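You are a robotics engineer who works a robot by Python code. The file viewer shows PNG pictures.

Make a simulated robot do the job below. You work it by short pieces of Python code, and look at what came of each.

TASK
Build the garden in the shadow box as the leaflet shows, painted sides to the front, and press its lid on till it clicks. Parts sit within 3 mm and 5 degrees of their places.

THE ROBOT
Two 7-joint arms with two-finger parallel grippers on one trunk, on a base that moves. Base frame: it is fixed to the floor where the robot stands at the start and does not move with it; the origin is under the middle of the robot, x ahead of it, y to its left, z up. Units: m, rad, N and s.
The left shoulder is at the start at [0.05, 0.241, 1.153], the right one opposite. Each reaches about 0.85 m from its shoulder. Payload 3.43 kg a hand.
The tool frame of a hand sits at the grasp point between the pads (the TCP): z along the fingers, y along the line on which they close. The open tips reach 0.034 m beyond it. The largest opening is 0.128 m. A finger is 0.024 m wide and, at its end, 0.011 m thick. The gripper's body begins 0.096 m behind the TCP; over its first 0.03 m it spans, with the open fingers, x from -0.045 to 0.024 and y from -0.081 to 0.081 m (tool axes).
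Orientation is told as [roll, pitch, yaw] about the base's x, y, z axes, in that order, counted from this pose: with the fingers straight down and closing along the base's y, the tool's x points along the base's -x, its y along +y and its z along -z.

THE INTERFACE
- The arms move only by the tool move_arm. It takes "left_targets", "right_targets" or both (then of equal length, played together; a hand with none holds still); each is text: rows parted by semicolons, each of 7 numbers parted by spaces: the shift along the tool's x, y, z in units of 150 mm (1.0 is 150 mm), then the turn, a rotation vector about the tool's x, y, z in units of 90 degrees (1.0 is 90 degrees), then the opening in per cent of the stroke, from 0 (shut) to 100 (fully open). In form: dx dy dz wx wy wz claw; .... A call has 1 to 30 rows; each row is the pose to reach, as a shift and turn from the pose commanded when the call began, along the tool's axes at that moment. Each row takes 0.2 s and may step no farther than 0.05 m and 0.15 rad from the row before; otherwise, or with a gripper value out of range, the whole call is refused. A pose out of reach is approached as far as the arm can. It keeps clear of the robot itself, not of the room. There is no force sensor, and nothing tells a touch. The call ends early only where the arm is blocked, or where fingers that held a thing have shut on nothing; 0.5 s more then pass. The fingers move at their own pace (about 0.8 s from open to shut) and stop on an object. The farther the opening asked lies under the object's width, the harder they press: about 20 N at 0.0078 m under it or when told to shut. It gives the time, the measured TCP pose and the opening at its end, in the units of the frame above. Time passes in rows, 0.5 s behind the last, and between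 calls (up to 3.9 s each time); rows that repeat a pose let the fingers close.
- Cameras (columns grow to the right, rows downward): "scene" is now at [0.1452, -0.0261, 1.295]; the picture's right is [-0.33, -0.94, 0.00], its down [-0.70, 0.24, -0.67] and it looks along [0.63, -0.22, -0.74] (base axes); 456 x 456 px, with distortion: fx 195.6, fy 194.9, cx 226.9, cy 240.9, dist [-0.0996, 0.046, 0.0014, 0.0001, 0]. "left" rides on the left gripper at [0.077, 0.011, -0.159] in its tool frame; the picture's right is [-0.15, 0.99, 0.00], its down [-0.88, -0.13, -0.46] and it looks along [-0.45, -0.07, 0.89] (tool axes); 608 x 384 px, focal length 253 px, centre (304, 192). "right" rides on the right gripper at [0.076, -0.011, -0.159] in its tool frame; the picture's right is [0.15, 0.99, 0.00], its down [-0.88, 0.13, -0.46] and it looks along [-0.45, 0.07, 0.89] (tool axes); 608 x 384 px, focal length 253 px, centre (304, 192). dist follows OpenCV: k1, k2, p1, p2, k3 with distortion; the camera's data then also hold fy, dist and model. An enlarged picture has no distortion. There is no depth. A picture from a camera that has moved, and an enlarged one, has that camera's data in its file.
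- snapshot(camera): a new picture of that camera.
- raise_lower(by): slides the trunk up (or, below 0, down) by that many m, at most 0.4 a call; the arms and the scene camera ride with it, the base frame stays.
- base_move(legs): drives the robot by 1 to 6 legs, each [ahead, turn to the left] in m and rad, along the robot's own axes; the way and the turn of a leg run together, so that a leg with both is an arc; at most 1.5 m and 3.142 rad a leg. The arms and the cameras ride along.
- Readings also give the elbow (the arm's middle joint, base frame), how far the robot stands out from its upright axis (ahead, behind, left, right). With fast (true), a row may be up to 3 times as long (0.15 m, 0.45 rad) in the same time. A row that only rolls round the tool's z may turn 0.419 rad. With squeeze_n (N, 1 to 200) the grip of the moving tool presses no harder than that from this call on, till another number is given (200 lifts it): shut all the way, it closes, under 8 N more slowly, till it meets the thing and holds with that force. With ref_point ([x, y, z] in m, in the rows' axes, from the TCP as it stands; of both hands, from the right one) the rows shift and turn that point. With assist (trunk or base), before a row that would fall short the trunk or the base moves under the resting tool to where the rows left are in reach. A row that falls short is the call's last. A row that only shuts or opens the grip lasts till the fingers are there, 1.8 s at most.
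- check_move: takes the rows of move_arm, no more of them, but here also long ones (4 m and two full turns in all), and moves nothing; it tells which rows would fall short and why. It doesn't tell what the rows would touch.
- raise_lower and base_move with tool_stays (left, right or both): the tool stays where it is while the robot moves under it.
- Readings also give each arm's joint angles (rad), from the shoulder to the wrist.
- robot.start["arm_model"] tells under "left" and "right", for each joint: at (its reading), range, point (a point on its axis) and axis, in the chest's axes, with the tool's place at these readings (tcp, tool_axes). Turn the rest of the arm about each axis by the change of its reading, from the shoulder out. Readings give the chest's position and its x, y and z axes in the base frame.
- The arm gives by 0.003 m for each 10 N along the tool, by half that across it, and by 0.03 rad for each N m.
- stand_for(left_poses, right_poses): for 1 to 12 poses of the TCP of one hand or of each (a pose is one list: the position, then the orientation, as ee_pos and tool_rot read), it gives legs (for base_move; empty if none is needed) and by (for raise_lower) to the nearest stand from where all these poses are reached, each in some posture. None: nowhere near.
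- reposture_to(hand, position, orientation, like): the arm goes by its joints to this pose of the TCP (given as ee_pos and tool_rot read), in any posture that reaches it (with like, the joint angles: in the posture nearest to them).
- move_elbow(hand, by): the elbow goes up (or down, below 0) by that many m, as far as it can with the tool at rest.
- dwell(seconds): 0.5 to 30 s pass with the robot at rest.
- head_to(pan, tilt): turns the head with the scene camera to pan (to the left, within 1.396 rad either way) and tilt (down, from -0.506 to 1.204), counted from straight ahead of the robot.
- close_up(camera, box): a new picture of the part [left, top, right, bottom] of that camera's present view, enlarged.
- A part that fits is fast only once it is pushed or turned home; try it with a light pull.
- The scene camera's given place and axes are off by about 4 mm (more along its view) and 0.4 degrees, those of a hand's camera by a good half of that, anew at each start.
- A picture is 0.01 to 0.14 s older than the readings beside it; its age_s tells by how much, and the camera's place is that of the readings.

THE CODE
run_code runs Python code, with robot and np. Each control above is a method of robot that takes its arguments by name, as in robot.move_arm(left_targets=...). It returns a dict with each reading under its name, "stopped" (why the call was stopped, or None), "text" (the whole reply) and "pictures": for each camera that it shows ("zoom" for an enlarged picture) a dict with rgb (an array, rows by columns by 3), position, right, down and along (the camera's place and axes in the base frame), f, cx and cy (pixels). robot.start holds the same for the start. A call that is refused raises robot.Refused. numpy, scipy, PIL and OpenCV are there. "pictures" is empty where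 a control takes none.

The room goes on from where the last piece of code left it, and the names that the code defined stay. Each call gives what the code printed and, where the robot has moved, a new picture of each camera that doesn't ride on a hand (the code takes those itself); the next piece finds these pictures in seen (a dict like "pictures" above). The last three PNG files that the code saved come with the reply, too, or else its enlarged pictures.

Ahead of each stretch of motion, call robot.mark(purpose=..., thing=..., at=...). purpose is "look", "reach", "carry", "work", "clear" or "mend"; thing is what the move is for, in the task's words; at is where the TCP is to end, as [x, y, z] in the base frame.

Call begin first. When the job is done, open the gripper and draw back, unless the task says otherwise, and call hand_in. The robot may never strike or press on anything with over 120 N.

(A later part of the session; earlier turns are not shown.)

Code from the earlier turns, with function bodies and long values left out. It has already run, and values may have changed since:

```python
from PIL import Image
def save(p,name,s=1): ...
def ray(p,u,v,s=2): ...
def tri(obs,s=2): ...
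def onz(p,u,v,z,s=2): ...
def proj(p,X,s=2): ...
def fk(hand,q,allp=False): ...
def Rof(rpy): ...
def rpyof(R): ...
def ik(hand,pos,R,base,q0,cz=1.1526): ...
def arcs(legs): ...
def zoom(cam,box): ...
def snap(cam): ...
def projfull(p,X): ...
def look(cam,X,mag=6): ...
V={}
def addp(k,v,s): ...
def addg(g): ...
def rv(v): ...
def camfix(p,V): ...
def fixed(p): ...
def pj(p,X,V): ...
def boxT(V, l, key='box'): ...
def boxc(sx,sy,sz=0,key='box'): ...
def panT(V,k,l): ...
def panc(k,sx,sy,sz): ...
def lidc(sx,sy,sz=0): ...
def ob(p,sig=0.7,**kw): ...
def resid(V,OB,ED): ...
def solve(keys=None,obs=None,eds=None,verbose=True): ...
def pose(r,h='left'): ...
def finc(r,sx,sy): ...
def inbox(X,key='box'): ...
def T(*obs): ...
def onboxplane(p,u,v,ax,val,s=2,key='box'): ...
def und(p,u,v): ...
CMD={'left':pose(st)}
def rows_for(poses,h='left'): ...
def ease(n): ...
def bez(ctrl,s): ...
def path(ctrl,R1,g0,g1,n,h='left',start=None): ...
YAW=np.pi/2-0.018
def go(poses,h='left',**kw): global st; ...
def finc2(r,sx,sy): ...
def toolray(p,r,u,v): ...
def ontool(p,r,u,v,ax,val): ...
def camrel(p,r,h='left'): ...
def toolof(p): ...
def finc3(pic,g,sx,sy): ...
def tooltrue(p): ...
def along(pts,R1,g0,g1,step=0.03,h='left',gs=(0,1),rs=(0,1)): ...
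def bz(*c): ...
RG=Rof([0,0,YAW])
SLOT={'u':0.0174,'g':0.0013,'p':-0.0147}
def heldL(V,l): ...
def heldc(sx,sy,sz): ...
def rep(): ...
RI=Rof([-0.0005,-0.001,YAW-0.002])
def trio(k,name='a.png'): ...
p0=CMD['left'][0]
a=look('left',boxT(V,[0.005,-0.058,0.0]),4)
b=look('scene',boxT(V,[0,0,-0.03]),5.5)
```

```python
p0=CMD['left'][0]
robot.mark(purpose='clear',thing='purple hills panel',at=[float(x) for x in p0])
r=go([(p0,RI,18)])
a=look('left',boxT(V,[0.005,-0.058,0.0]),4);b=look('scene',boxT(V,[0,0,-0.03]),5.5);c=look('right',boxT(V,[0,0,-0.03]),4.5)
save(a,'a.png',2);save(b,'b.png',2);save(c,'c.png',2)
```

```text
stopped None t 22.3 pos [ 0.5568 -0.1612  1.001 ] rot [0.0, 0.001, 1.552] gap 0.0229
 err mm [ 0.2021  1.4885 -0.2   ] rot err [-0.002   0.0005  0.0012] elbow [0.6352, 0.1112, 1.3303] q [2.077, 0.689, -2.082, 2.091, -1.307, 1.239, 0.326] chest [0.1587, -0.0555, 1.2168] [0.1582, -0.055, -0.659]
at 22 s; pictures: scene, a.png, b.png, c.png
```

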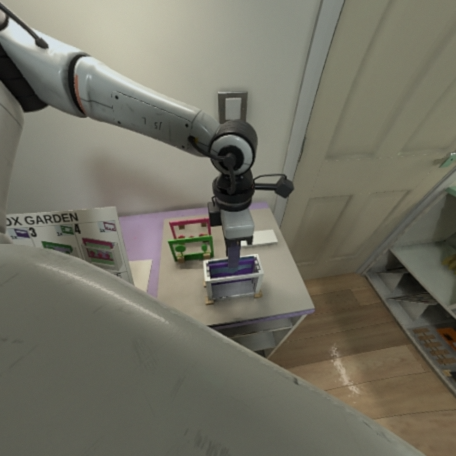

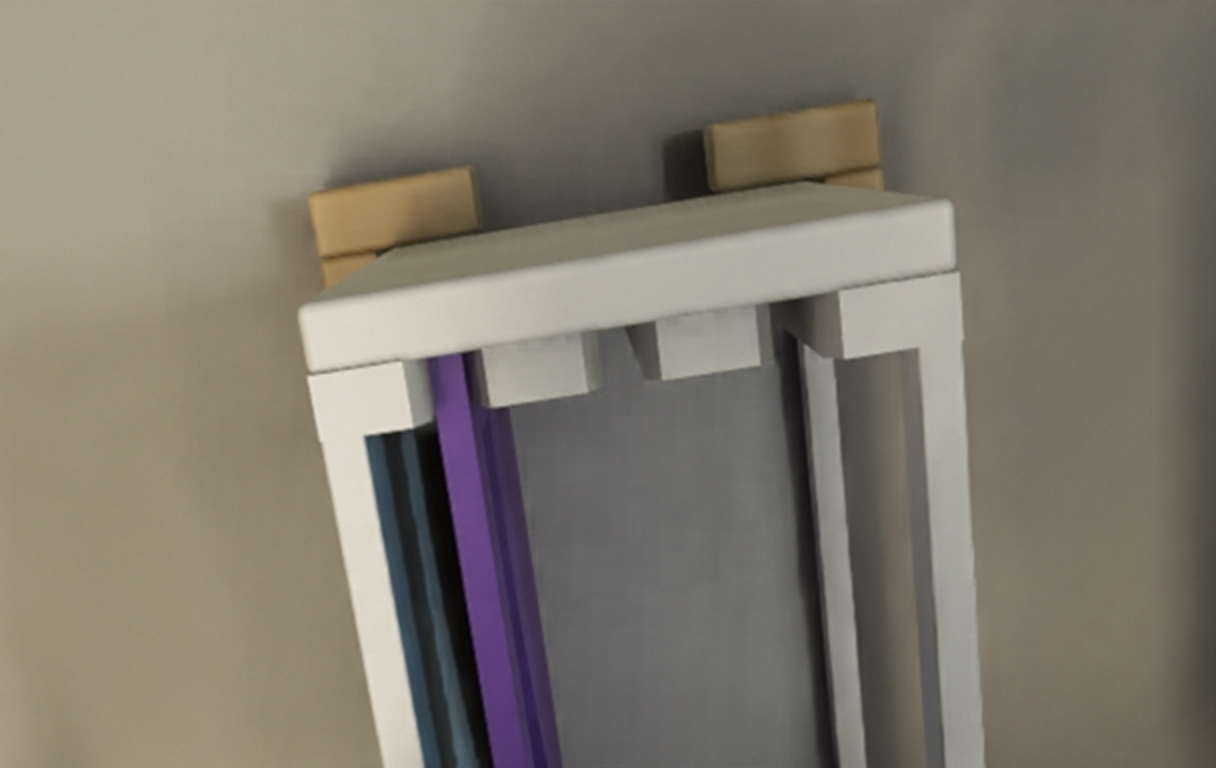

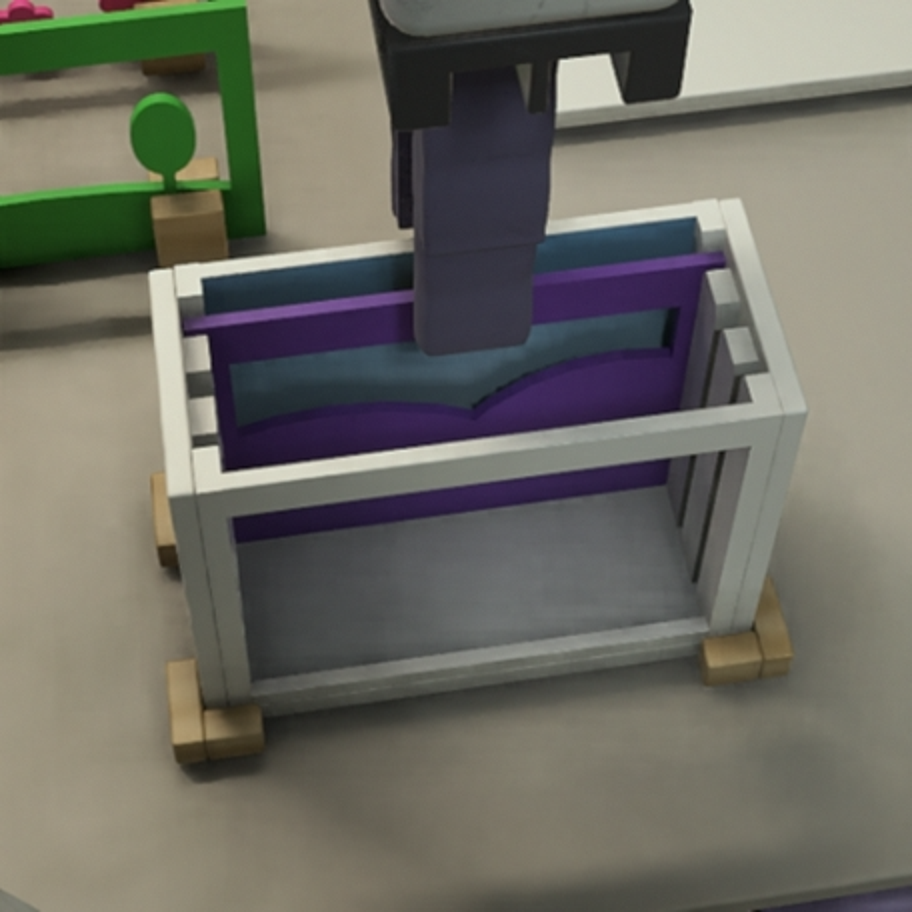

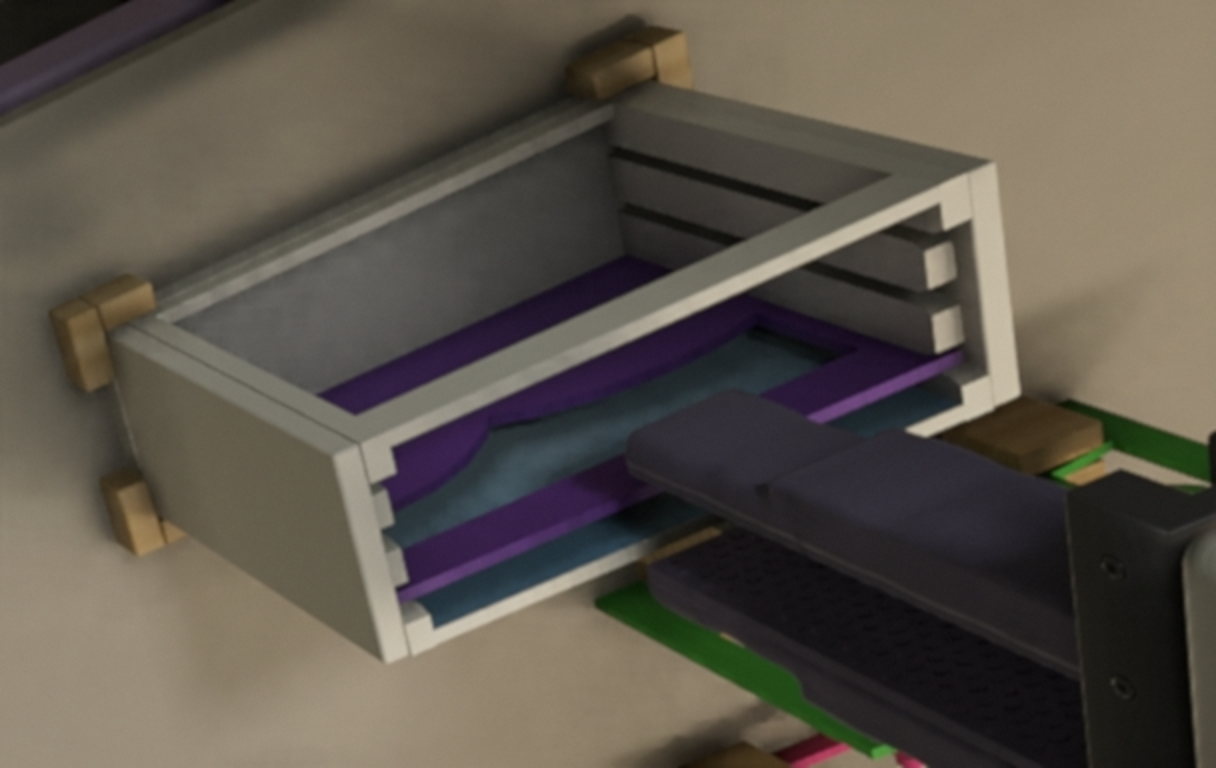

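```python
b['g']='s4';c['g']='r4'
print('check rim',onboxplane(b,805,412,2,0),onboxplane(b,168,497,2,0))
print('top',onboxplane(b,725,262,0,0.0157),onboxplane(b,184,331,0,0.0157),'bottom',onboxplane(b,667,486,0,0.0157),onboxplane(b,237,543,0,0.0157))
print('slot feet',onboxplane(b,683,529,1,-0.057),onboxplane(b,696,584,1,-0.057),onboxplane(b,667,486,1,-0.057))
print(onboxplane(c,628,255,1,0.057),onboxplane(c,620,208,1,0.057),onboxplane(c,611,152,1,0.057))
INS_U=CMD['left'][0].copy()
GR={k:np.array([0.8106,-0.0675,0.9745])+panT(V,k,[0,0,0.1])-panT(V,'u',[0,0,0.1]) for k in 'gp'};print(GR)
def fetch(k,thing):
    p0=CMD['left'][0];t=GR[k];a=t+[0,0,0.018]
    pts=bz(p0,p0+[0.005,0.003,0.04],t+[0,0,0.085],a)+[t]
    pp=along(pts,RG,18,20,0.016)
    pp+=[(t,RG,0)]
    robot.mark(purpose='reach',thing=thing,at=[float(x) for x in t])
    return pp
pp=fetch('g','green trees panel')
for p,_,g in pp: print(p,g)
```

```text
check rim [-28.7238 -67.5801   0.    ] [-28.7694  68.1036   0.    ]
top [ 15.7    -61.9224  -5.6944] [15.7    61.7855 -6.0479] bottom [  15.7     -57.5535 -106.3277] [  15.7      56.3711 -105.6294]
slot feet [ -1.4607 -57.     -98.0919] [-16.179  -57.     -99.6029] [  14.3217  -57.     -103.7733]
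[  15.4082   57.     -103.7843] [   1.67     57.     -103.6282] [ -14.4042   57.     -103.2396]
{'g': array([ 0.6605, -0.0649,  0.9745]), 'p': array([ 0.7357, -0.0663,  0.9745])}
[ 0.5579 -0.1617  1.0066] 18.05771506599909
[ 0.5625 -0.1576  1.015 ] 18.163495675921713
[ 0.571  -0.1498  1.0234] 18.30860263996359
[ 0.5826 -0.139   1.0303] 18.484296768320437
[ 0.5964 -0.126   1.035 ] 18.681838871187985
[ 0.6114 -0.1118  1.037 ] 18.892489758761947
[ 0.6267 -0.0972  1.0358] 19.107510241238053
[ 0.6412 -0.0834  1.0303] 19.318161128812015
[ 0.6529 -0.0722  1.0196] 19.515703231679563
[ 0.6593 -0.0662  1.0048] 19.69139736003641
[ 0.6605 -0.0649  0.9906] 19.836504324078287
[ 0.6605 -0.0649  0.9802] 19.94228493400091
[ 0.6605 -0.0649  0.9745] 20.0
[ 0.6605 -0.0649  0.9745] 0
at 22 s; pictures: none, as the robot has not moved
```

```python
r=go(pp)
assert r['stopped'] is None and r['left_finger_gap']>0.001
D1=look('left',panT(V,'g',[0,-0.03,0.1]),3)
def carry(k,thing,dy=0):
    p0=CMD['left'][0]
    e=INS_U+boxT(V,[SLOT[k],0,0])-boxT(V,[SLOT['u'],0,0]);e[2]=p0[2]+0.1132+0.003;e[1]+=dy
    a=p0+[0,0,0.035]
    pts=[a]+bz(a,[p0[0],p0[1],1.12],[p0[0]-0.012,p0[1]-0.012,1.125],[e[0],e[1],1.125],e+[0,0,0.003])+[e]
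    pp=along(pts,RI,0,0,0.017)
    for p,_,_ in pp[:-2]:
        zb=p[2]-p0[2]+0.852
        assert p[0]>0.585 or zb>0.971,(p,zb)
    robot.mark(purpose='carry',thing=thing,at=[float(e[0]),float(e[1]),1.001])
    return go(pp)
r=carry('g','green trees panel')
E1=look('left',boxT(V,[0.0,-0.058,0.0]),6);E2=look('scene',boxT(V,[0.01,0,0.01]),5)
t3=trio('g');save(E1,'b.png',2);save(E2,'c.png',2)
```

```text
stopped None t 26.0 pos [ 0.6585 -0.0631  0.9731] rot [0.003, 0.004, 1.551] gap 0.0019
 err mm [-2.0217  1.8356 -1.4002] rot err [-0.0039  0.0031 -0.0018] elbow [0.6259, 0.2252, 1.2785] q [2.026, 1.096, -2.143, 2.025, -1.452, 1.335, -0.075] chest [0.1594, -0.0556, 1.2168] [0.1582, -0.055, -0.659]
stopped None t 29.8 pos [ 0.5395 -0.1604  1.0912] rot [0.002, 0.0, 1.55] gap 0.0021
 err mm [-1.0005  1.998   0.4998] rot err [-0.0009  0.0025 -0.0008] elbow [0.6213, 0.127, 1.3552] q [2.196, 0.703, -1.909, 2.065, -1.117, 1.435, 0.318] chest [0.1594, -0.0556, 1.2173] [0.1582, -0.055, -0.659]
tool by cam [ 0.5394 -0.1621  1.0905] [0.0004 0.0014 1.551 ]
at 30 s; pictures: scene, a.png, b.png, c.png
```

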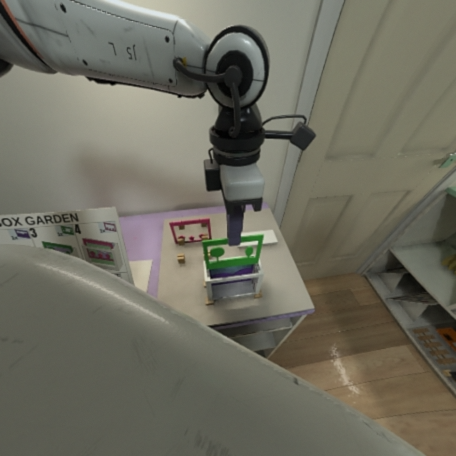

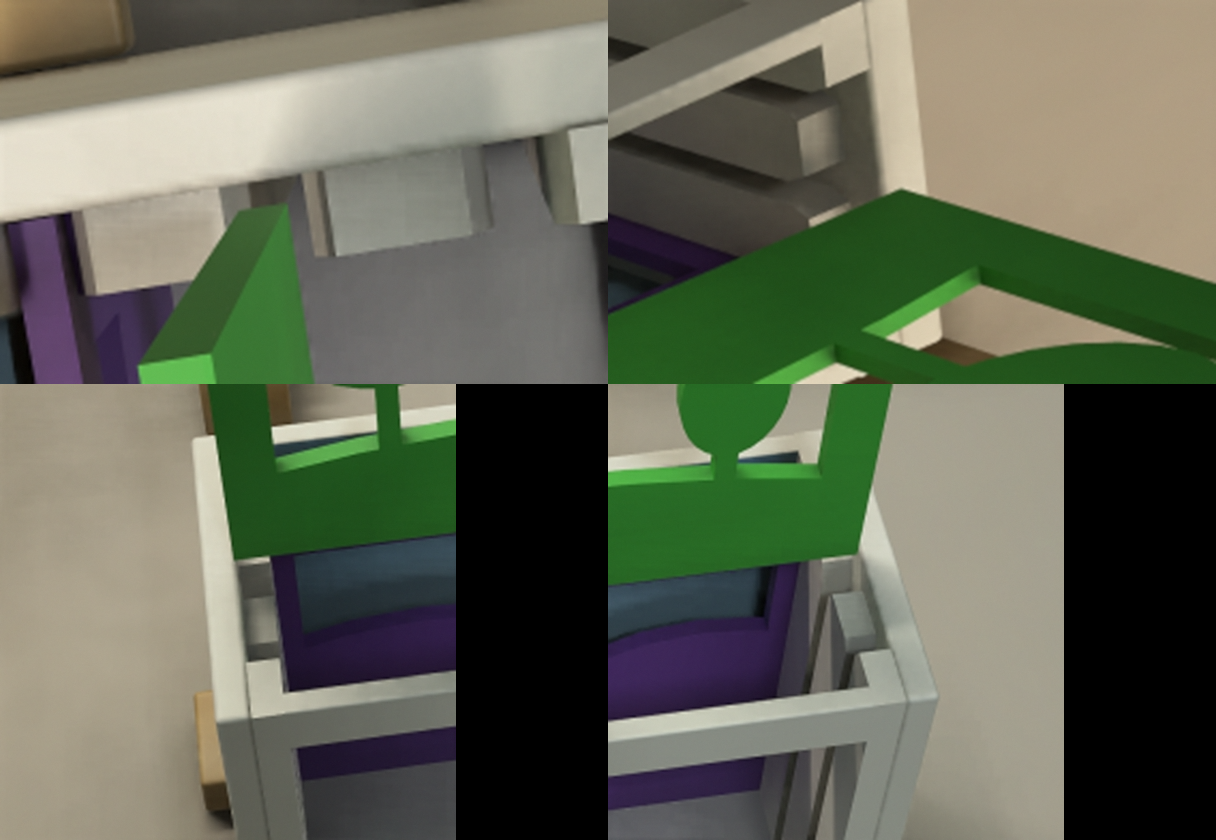

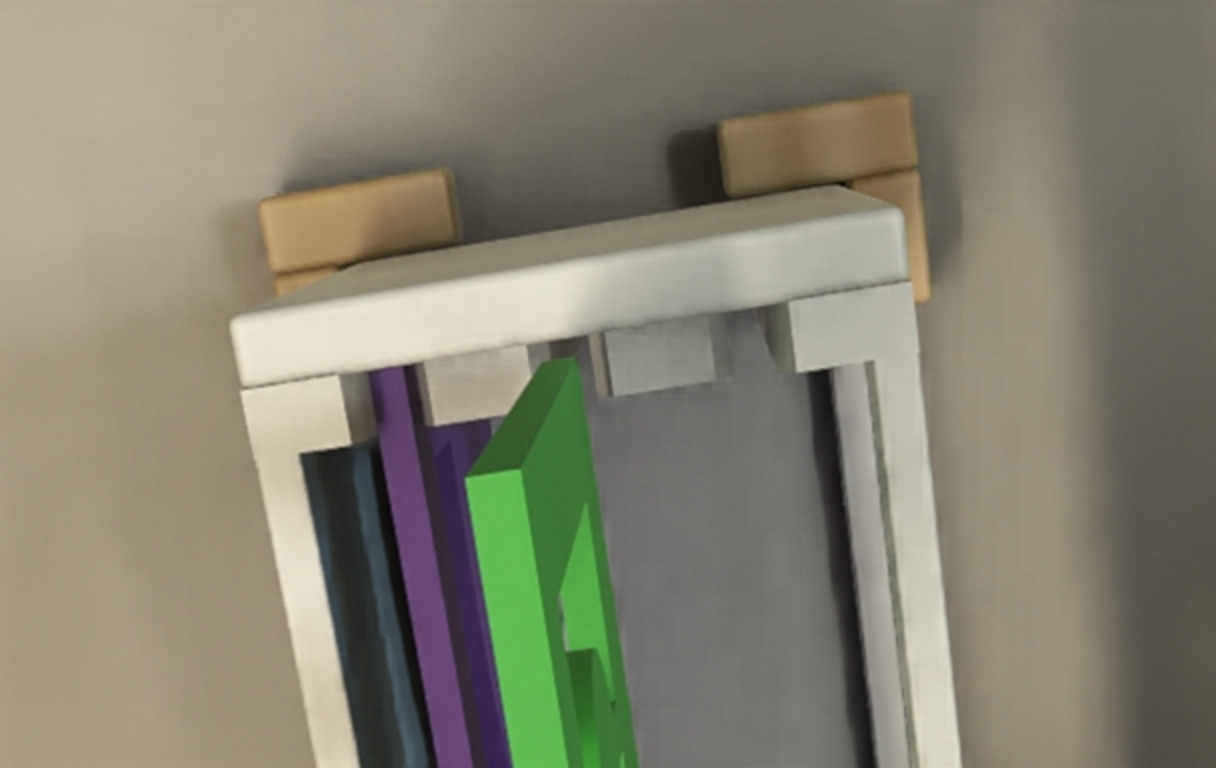

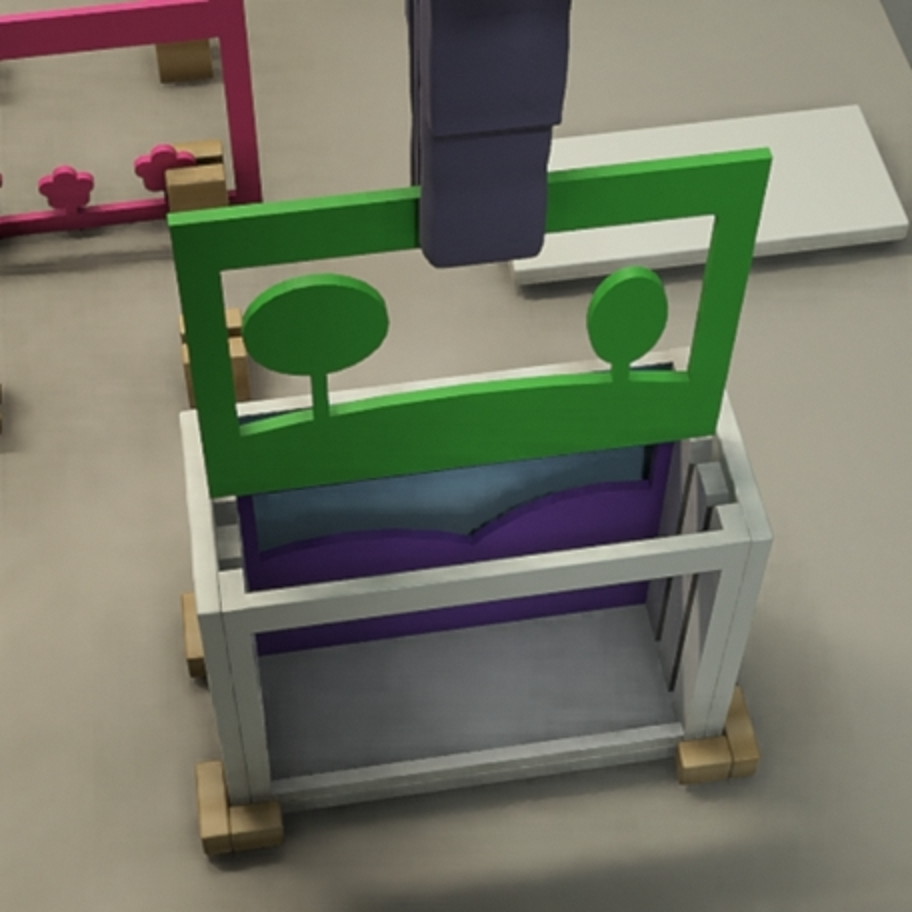

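```python
p0=CMD['left'][0]
r=go([(p0+[0,-0.0009,-0.0025],RI,0)])
t3=trio('g')
```

```text
stopped None t 30.3 pos [ 0.5395 -0.162   1.0878] rot [0.0, -0.002, 1.551] gap 0.0021
 err mm [-1.0005  1.298  -0.4002] rot err [0.001  0.0005 0.0002] elbow [0.6261, 0.1231, 1.3585] q [2.19, 0.702, -1.911, 2.065, -1.121, 1.431, 0.319] chest [0.1594, -0.0557, 1.2173] [0.1582, -0.055, -0.659]
tool by cam [ 0.5392 -0.1626  1.0884] [0.0008 0.0001 1.55  ]
at 30 s; pictures: scene, a.png
```

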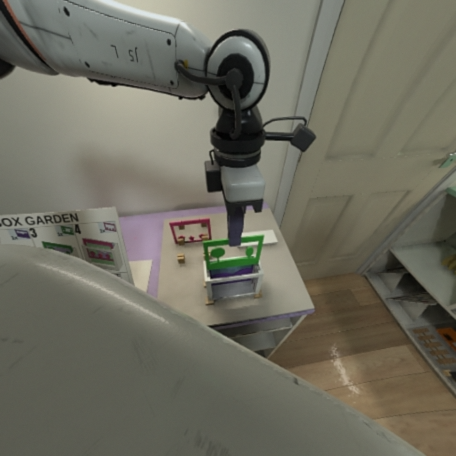

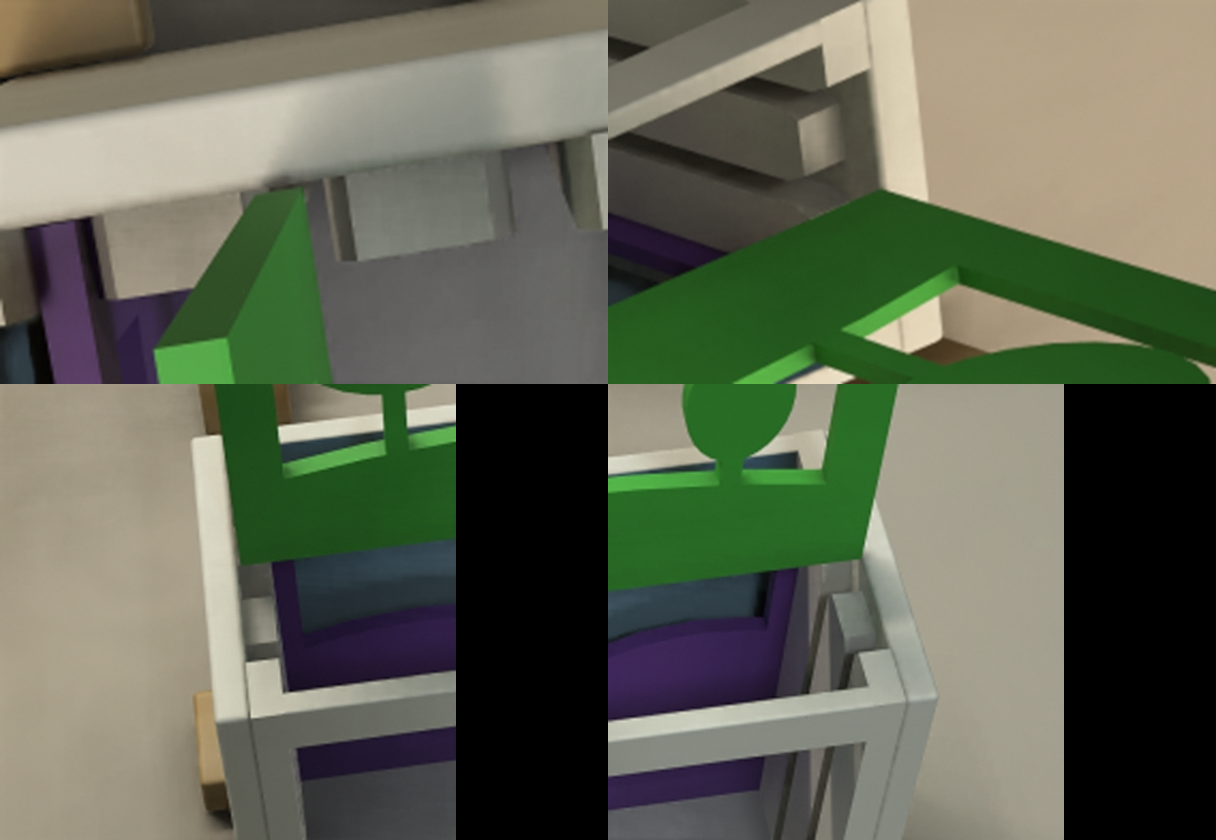

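```python
p0=CMD['left'][0]
r=go([(p0+[0,0.0003,z],RI,0) for z in(-0.0007,-0.0025,-0.005)])
t3=trio('g')
```

```text
stopped None t 31.2 pos [ 0.5398 -0.1617  1.0825] rot [0.0, 0.0, 1.551] gap 0.0021
 err mm [-0.7005  1.298  -0.7002] rot err [-0.001   0.0005  0.0002] elbow [0.625, 0.1274, 1.3545] q [2.18, 0.702, -1.916, 2.072, -1.134, 1.419, 0.325] chest [0.1594, -0.0557, 1.2173] [0.1582, -0.055, -0.659]
tool by cam [ 0.5401 -0.1618  1.0821] [-0.0001  0.0021  1.552 ]
at 31 s; pictures: scene, a.png
```

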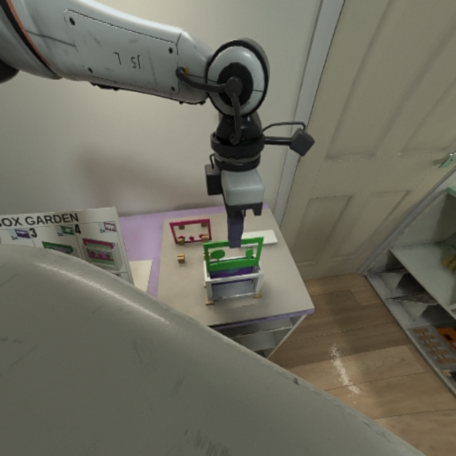

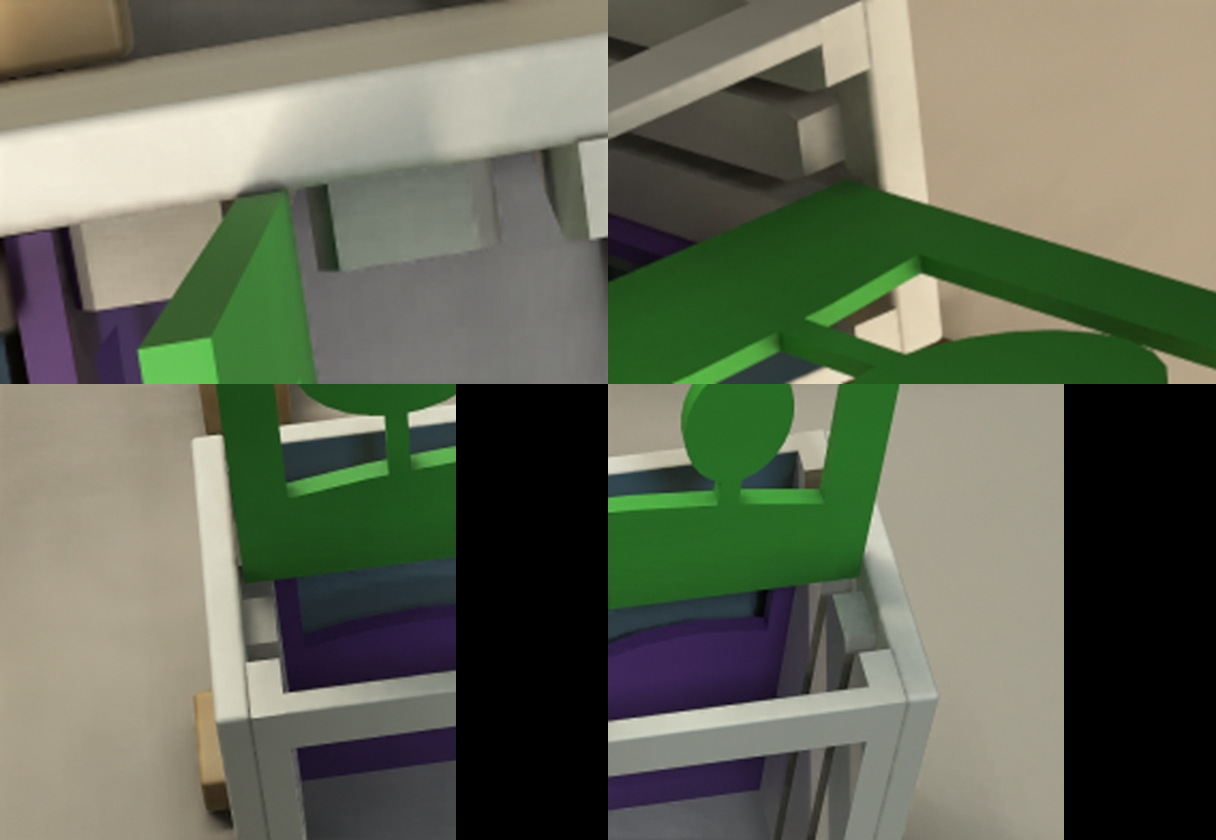

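```python
p0=CMD['left'][0];p1=p0+[-0.0006,0.0002,-0.003]
r=go(along([p1,[p1[0],p1[1],0.9985]],RI,0,0,0.0085))
INS_G=CMD['left'][0].copy()
a=look('left',boxT(V,[0.0,-0.058,0.0]),4);b=look('scene',boxT(V,[0,0,-0.03]),5.5)
save(a,'a.png',1);save(b,'b.png',2)
```

```text
stopped None t 33.5 pos [ 0.5388 -0.1605  0.9971] rot [-0.001, 0.001, 1.549] gap 0.0021
 err mm [-1.1005  2.298  -1.4   ] rot err [-0.002  -0.0005 -0.0018] elbow [0.6395, 0.1088, 1.3225] q [2.035, 0.681, -2.037, 2.131, -1.34, 1.253, 0.396] chest [0.1595, -0.0557, 1.2173] [0.1582, -0.055, -0.659]
at 34 s; pictures: scene, a.png, b.png
```

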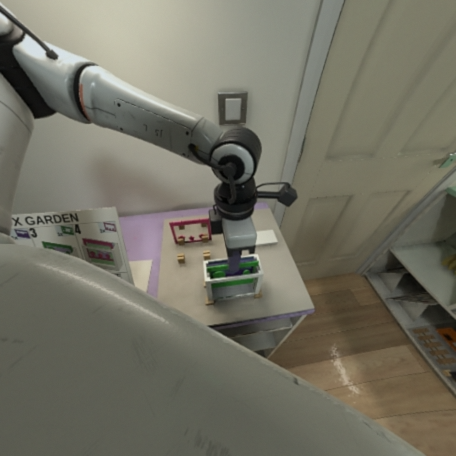

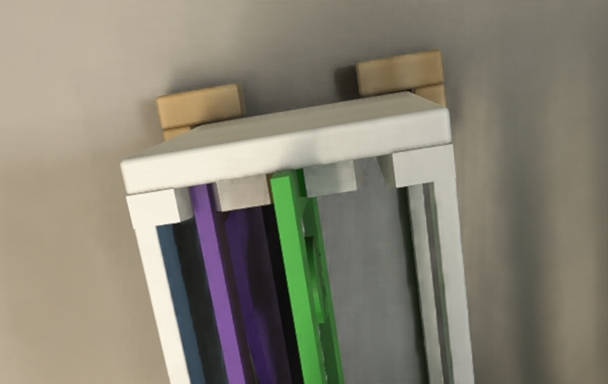

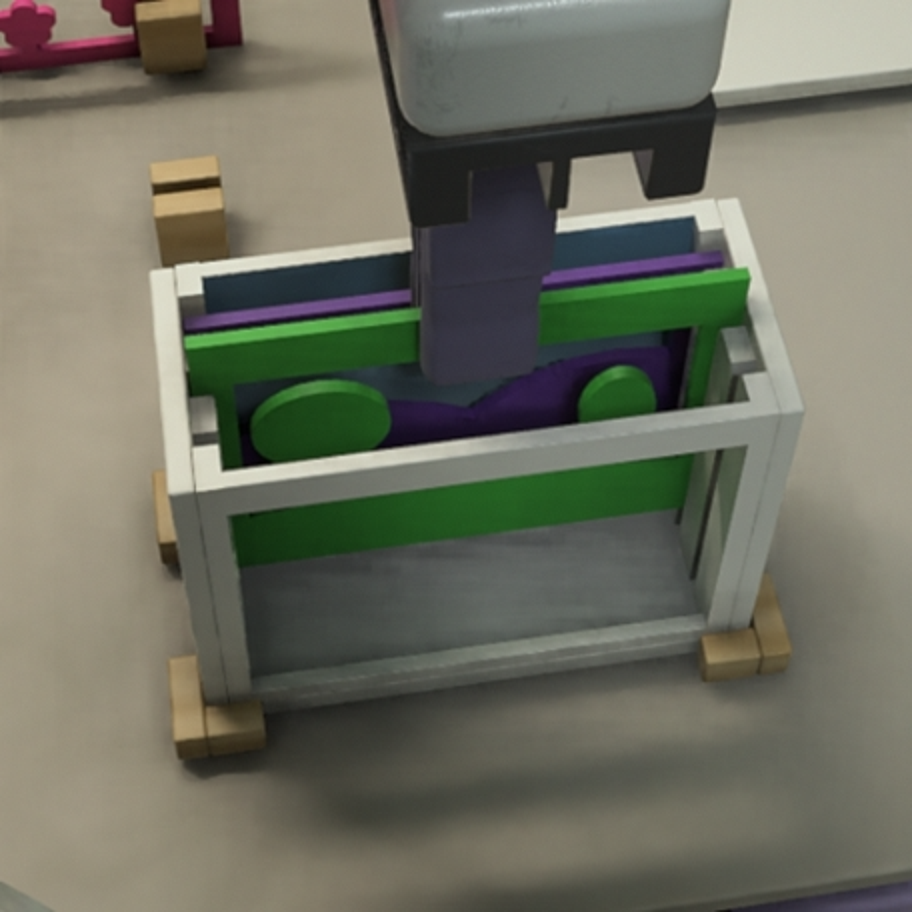

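```python
p0=CMD['left'][0]
robot.mark(purpose='clear',thing='green trees panel',at=[float(x) for x in p0])
r=go([(p0,RI,11)])
b=look('scene',boxT(V,[0,0,-0.03]),5.5);c=look('right',boxT(V,[0,0,-0.03]),4.5)
save(b,'b.png',2);save(c,'c.png',1)
```

```text
stopped None t 34.3 pos [ 0.5386 -0.1604  0.9972] rot [-0.001, 0.003, 1.549] gap 0.0141
 err mm [-1.3005  2.398  -1.3   ] rot err [-0.004  -0.0004 -0.0018] elbow [0.6395, 0.1088, 1.3225] q [2.035, 0.682, -2.035, 2.133, -1.34, 1.253, 0.396] chest [0.1594, -0.0556, 1.2173] [0.1582, -0.055, -0.659]
at 34 s; pictures: scene, b.png, c.png
```

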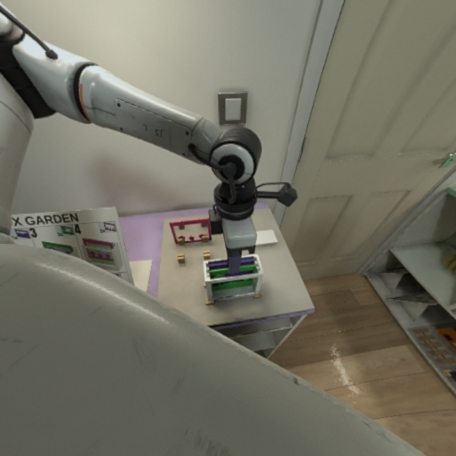

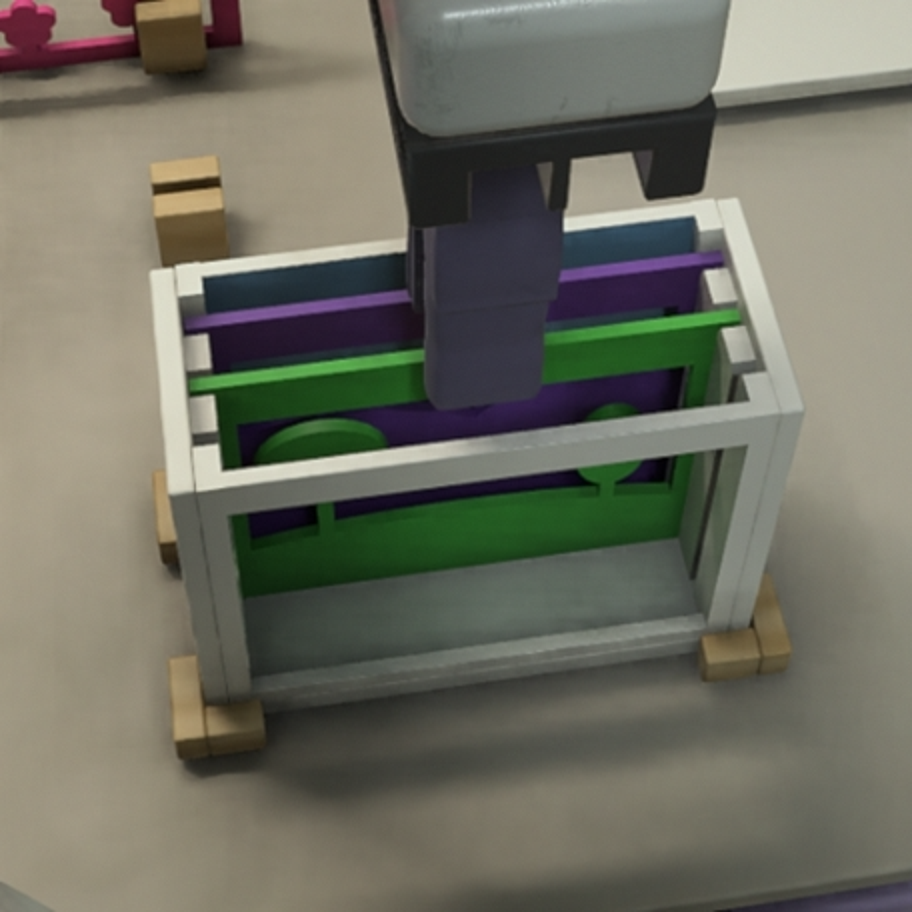

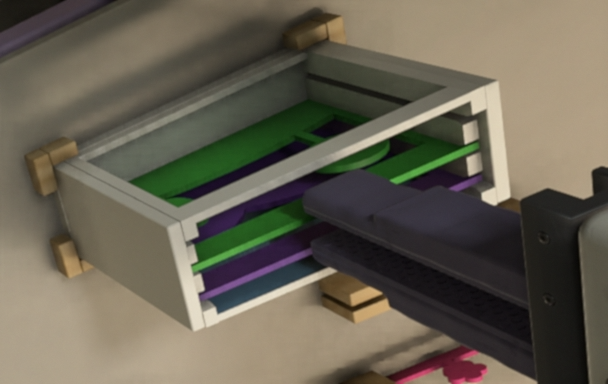

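```python
p0=CMD['left'][0];t=GR['p'];a0=p0+[0,0,0.008]
pp=along([a0]+bz(a0,a0+[0.003,0.002,0.035],t+[0,0,0.09],t+[0,0,0.018])+[t],RG,11,20,0.018,gs=(0.15,0.6))+[(t,RG,0)]
robot.mark(purpose='reach',thing='pink flowers panel',at=[float(x) for x in t])
r=go(pp)
assert r['stopped'] is None and r['left_finger_gap']>0.001
INS_U=INS_U+[-0.0004,-0.0002,0]
r=carry('p','pink flowers panel')
E1=look('left',boxT(V,[0.0,-0.058,0.0]),6);E2=look('scene',boxT(V,[0.0,0,0.01]),5)
t3=trio('p');save(E1,'b.png',2);save(E2,'c.png',2)
```

```text
stopped None t 38.6 pos [ 0.734  -0.0651  0.9742] rot [0.001, 0.001, 1.558] gap 0.002
 err mm [-1.678   1.2026 -0.3007] rot err [-0.001   0.001   0.0052] elbow [0.6315, 0.2071, 1.279] q [1.998, 1.031, -2.157, 1.738, -1.388, 1.326, -0.305] chest [0.158, -0.054, 1.2166] [0.1582, -0.055, -0.659]
stopped None t 43.2 pos [ 0.5246 -0.1604  1.0902] rot [-0.002, 0.001, 1.55] gap 0.0018
 err mm [ 0.4969  1.9094 -0.5007] rot err [-0.002  -0.0015 -0.0008] elbow [0.6166, 0.1218, 1.3714] q [2.241, 0.674, -1.934, 2.1, -1.084, 1.398, 0.356] chest [0.1581, -0.0541, 1.217] [0.1582, -0.055, -0.659]
tool by cam [ 0.5225 -0.1615  1.0911] [-0.0025 -0.0007  1.5508]
at 43 s; pictures: scene, a.png, b.png, c.png
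```

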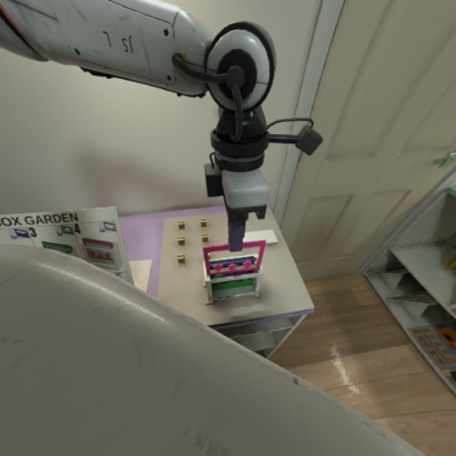

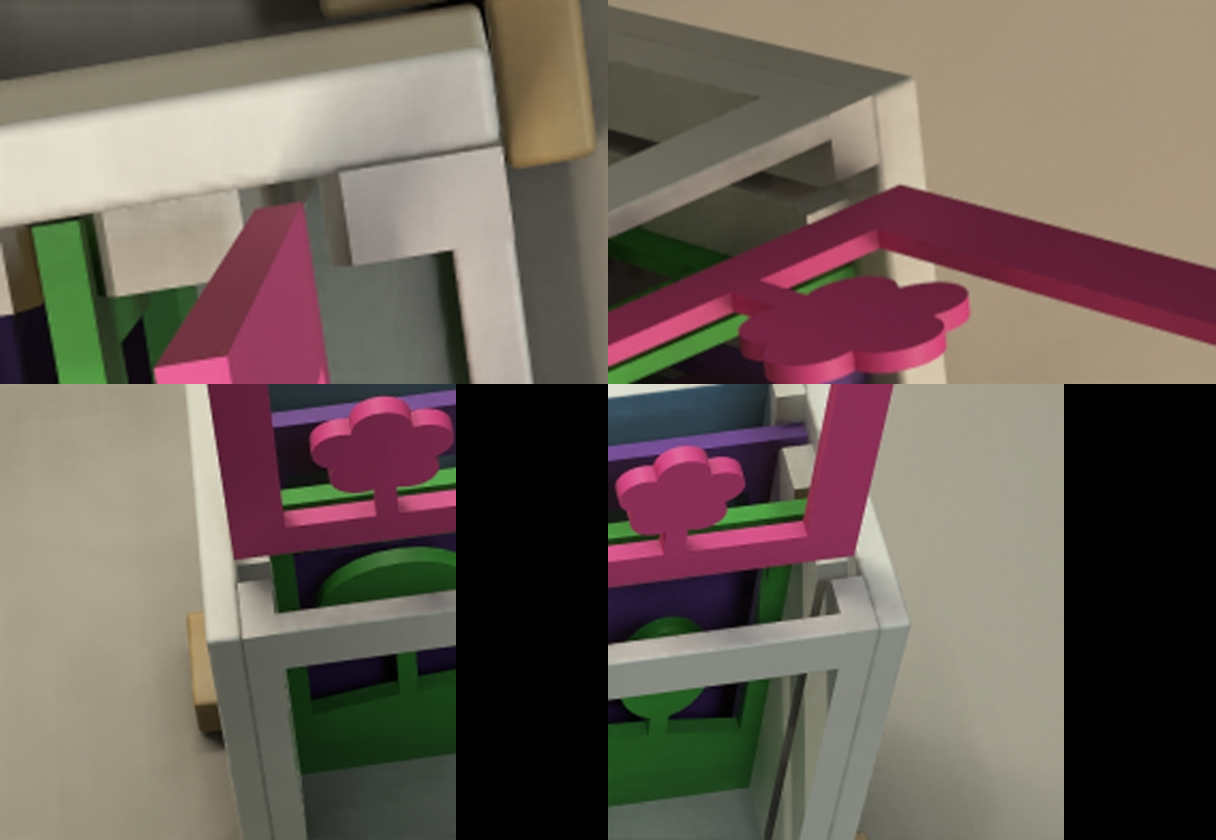

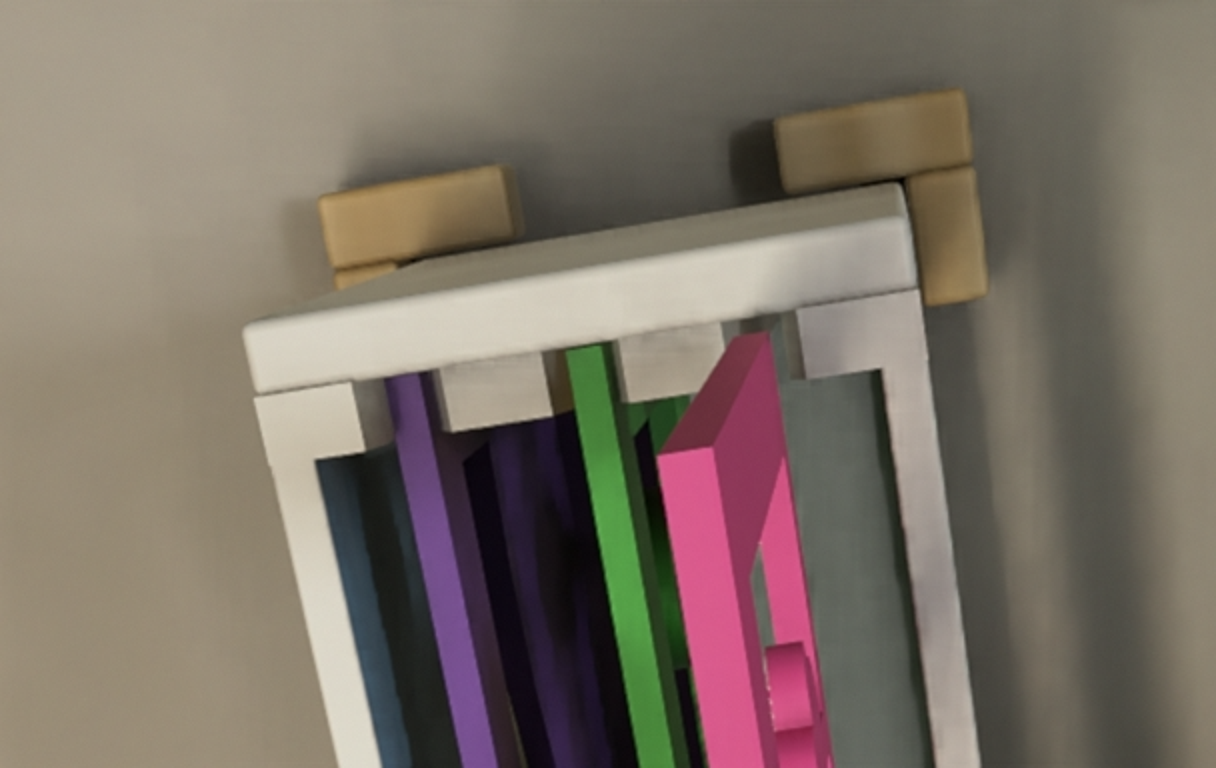

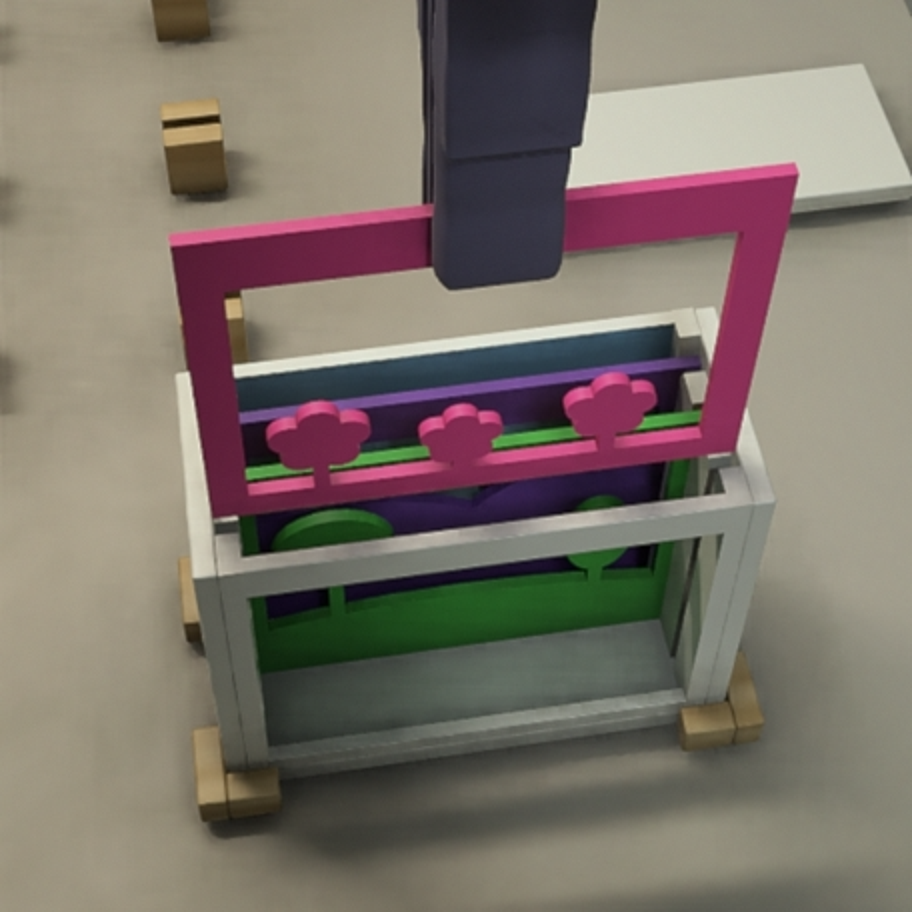

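```python
p0=CMD['left'][0]
r=go([(p0+[-0.0002,-0.0006,-0.0028],RI,0)])
t3=trio('p')
```

```text
stopped None t 43.7 pos [ 0.523  -0.1629  1.0864] rot [-0.002, 0.001, 1.55] gap 0.0018
 err mm [-0.9031  0.0094 -1.5007] rot err [-0.002  -0.0015 -0.0008] elbow [0.6146, 0.1209, 1.3711] q [2.236, 0.67, -1.936, 2.101, -1.091, 1.393, 0.36] chest [0.158, -0.0541, 1.217] [0.1582, -0.055, -0.659]
tool by cam [ 0.5238 -0.1629  1.0877] [-0.0026  0.0009  1.5502]
at 44 s; pictures: scene, a.png
```

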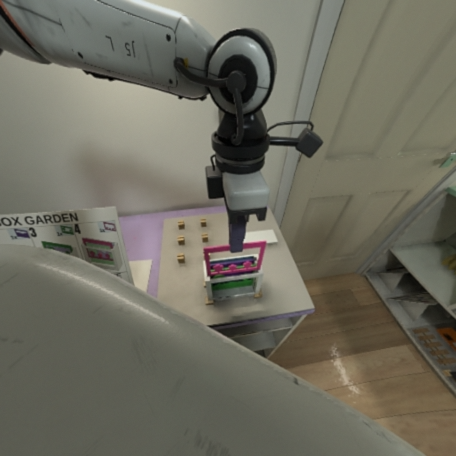

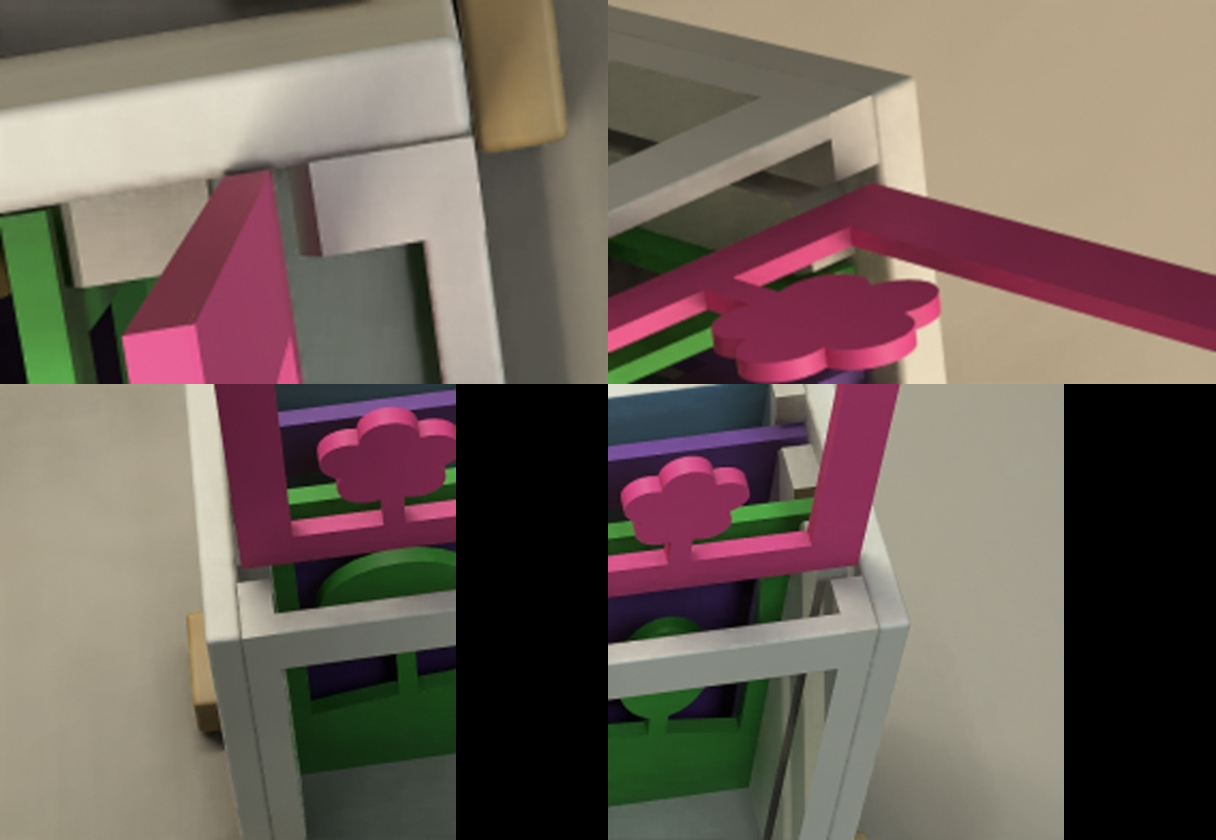

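```python
p0=CMD['left'][0]
r=go([(p0+[-0.0004,0.00045,z],RI,0) for z in(-0.0004,-0.0022,-0.005)])
t3=trio('p')
```

```text
stopped None t 44.6 pos [ 0.5234 -0.1624  1.0823] rot [-0.002, 0.001, 1.55] gap 0.0018
 err mm [-0.1031  0.0594 -0.6007] rot err [-0.002  -0.0015 -0.0008] elbow [0.6213, 0.1213, 1.369] q [2.225, 0.67, -1.941, 2.107, -1.103, 1.382, 0.363] chest [0.158, -0.0541, 1.217] [0.1582, -0.055, -0.659]
tool by cam [ 0.5225 -0.1629  1.0828] [-0.0013 -0.0001  1.5524]
at 45 s; pictures: scene, a.png
```

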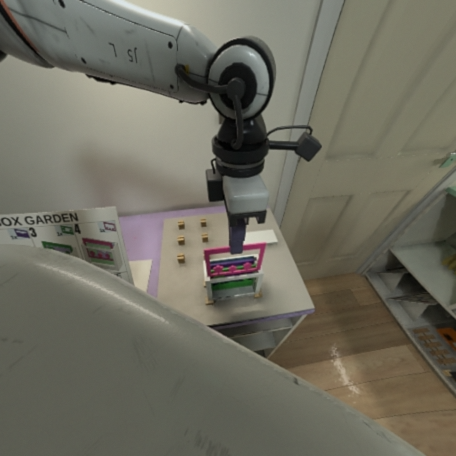

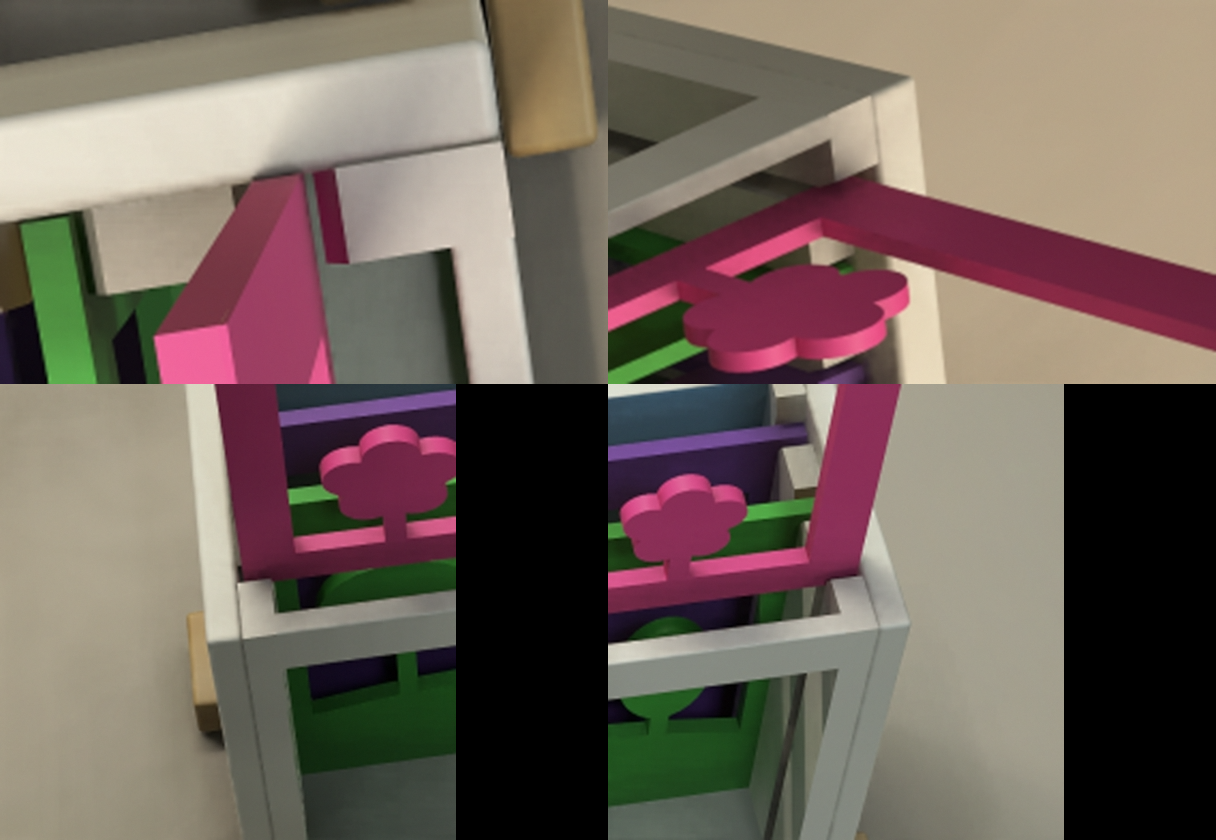

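```python
p0=CMD['left'][0];p1=p0+[-0.0002,0.0001,-0.003]
r=go(along([p1,[p1[0],p1[1],1.0015]],RI,0,0,0.0085))
INS_P=CMD['left'][0].copy()
H1=look('left',boxT(V,[0.0,-0.058,0.0]),4);H2=look('scene',boxT(V,[0,0,-0.03]),5.5)
save(H1,'a.png',2);save(H2,'b.png',2)
```

```text
stopped None t 46.9 pos [ 0.5219 -0.1606  1.0017] rot [-0.002, 0.001, 1.55] gap 0.0018
 err mm [-1.4031  1.7594  0.2   ] rot err [-0.002  -0.0015 -0.0008] elbow [0.6348, 0.1022, 1.3356] q [2.086, 0.644, -2.061, 2.171, -1.312, 1.22, 0.447] chest [0.158, -0.0541, 1.2171] [0.1582, -0.055, -0.659]
at 47 s; pictures: scene, a.png, b.png
```

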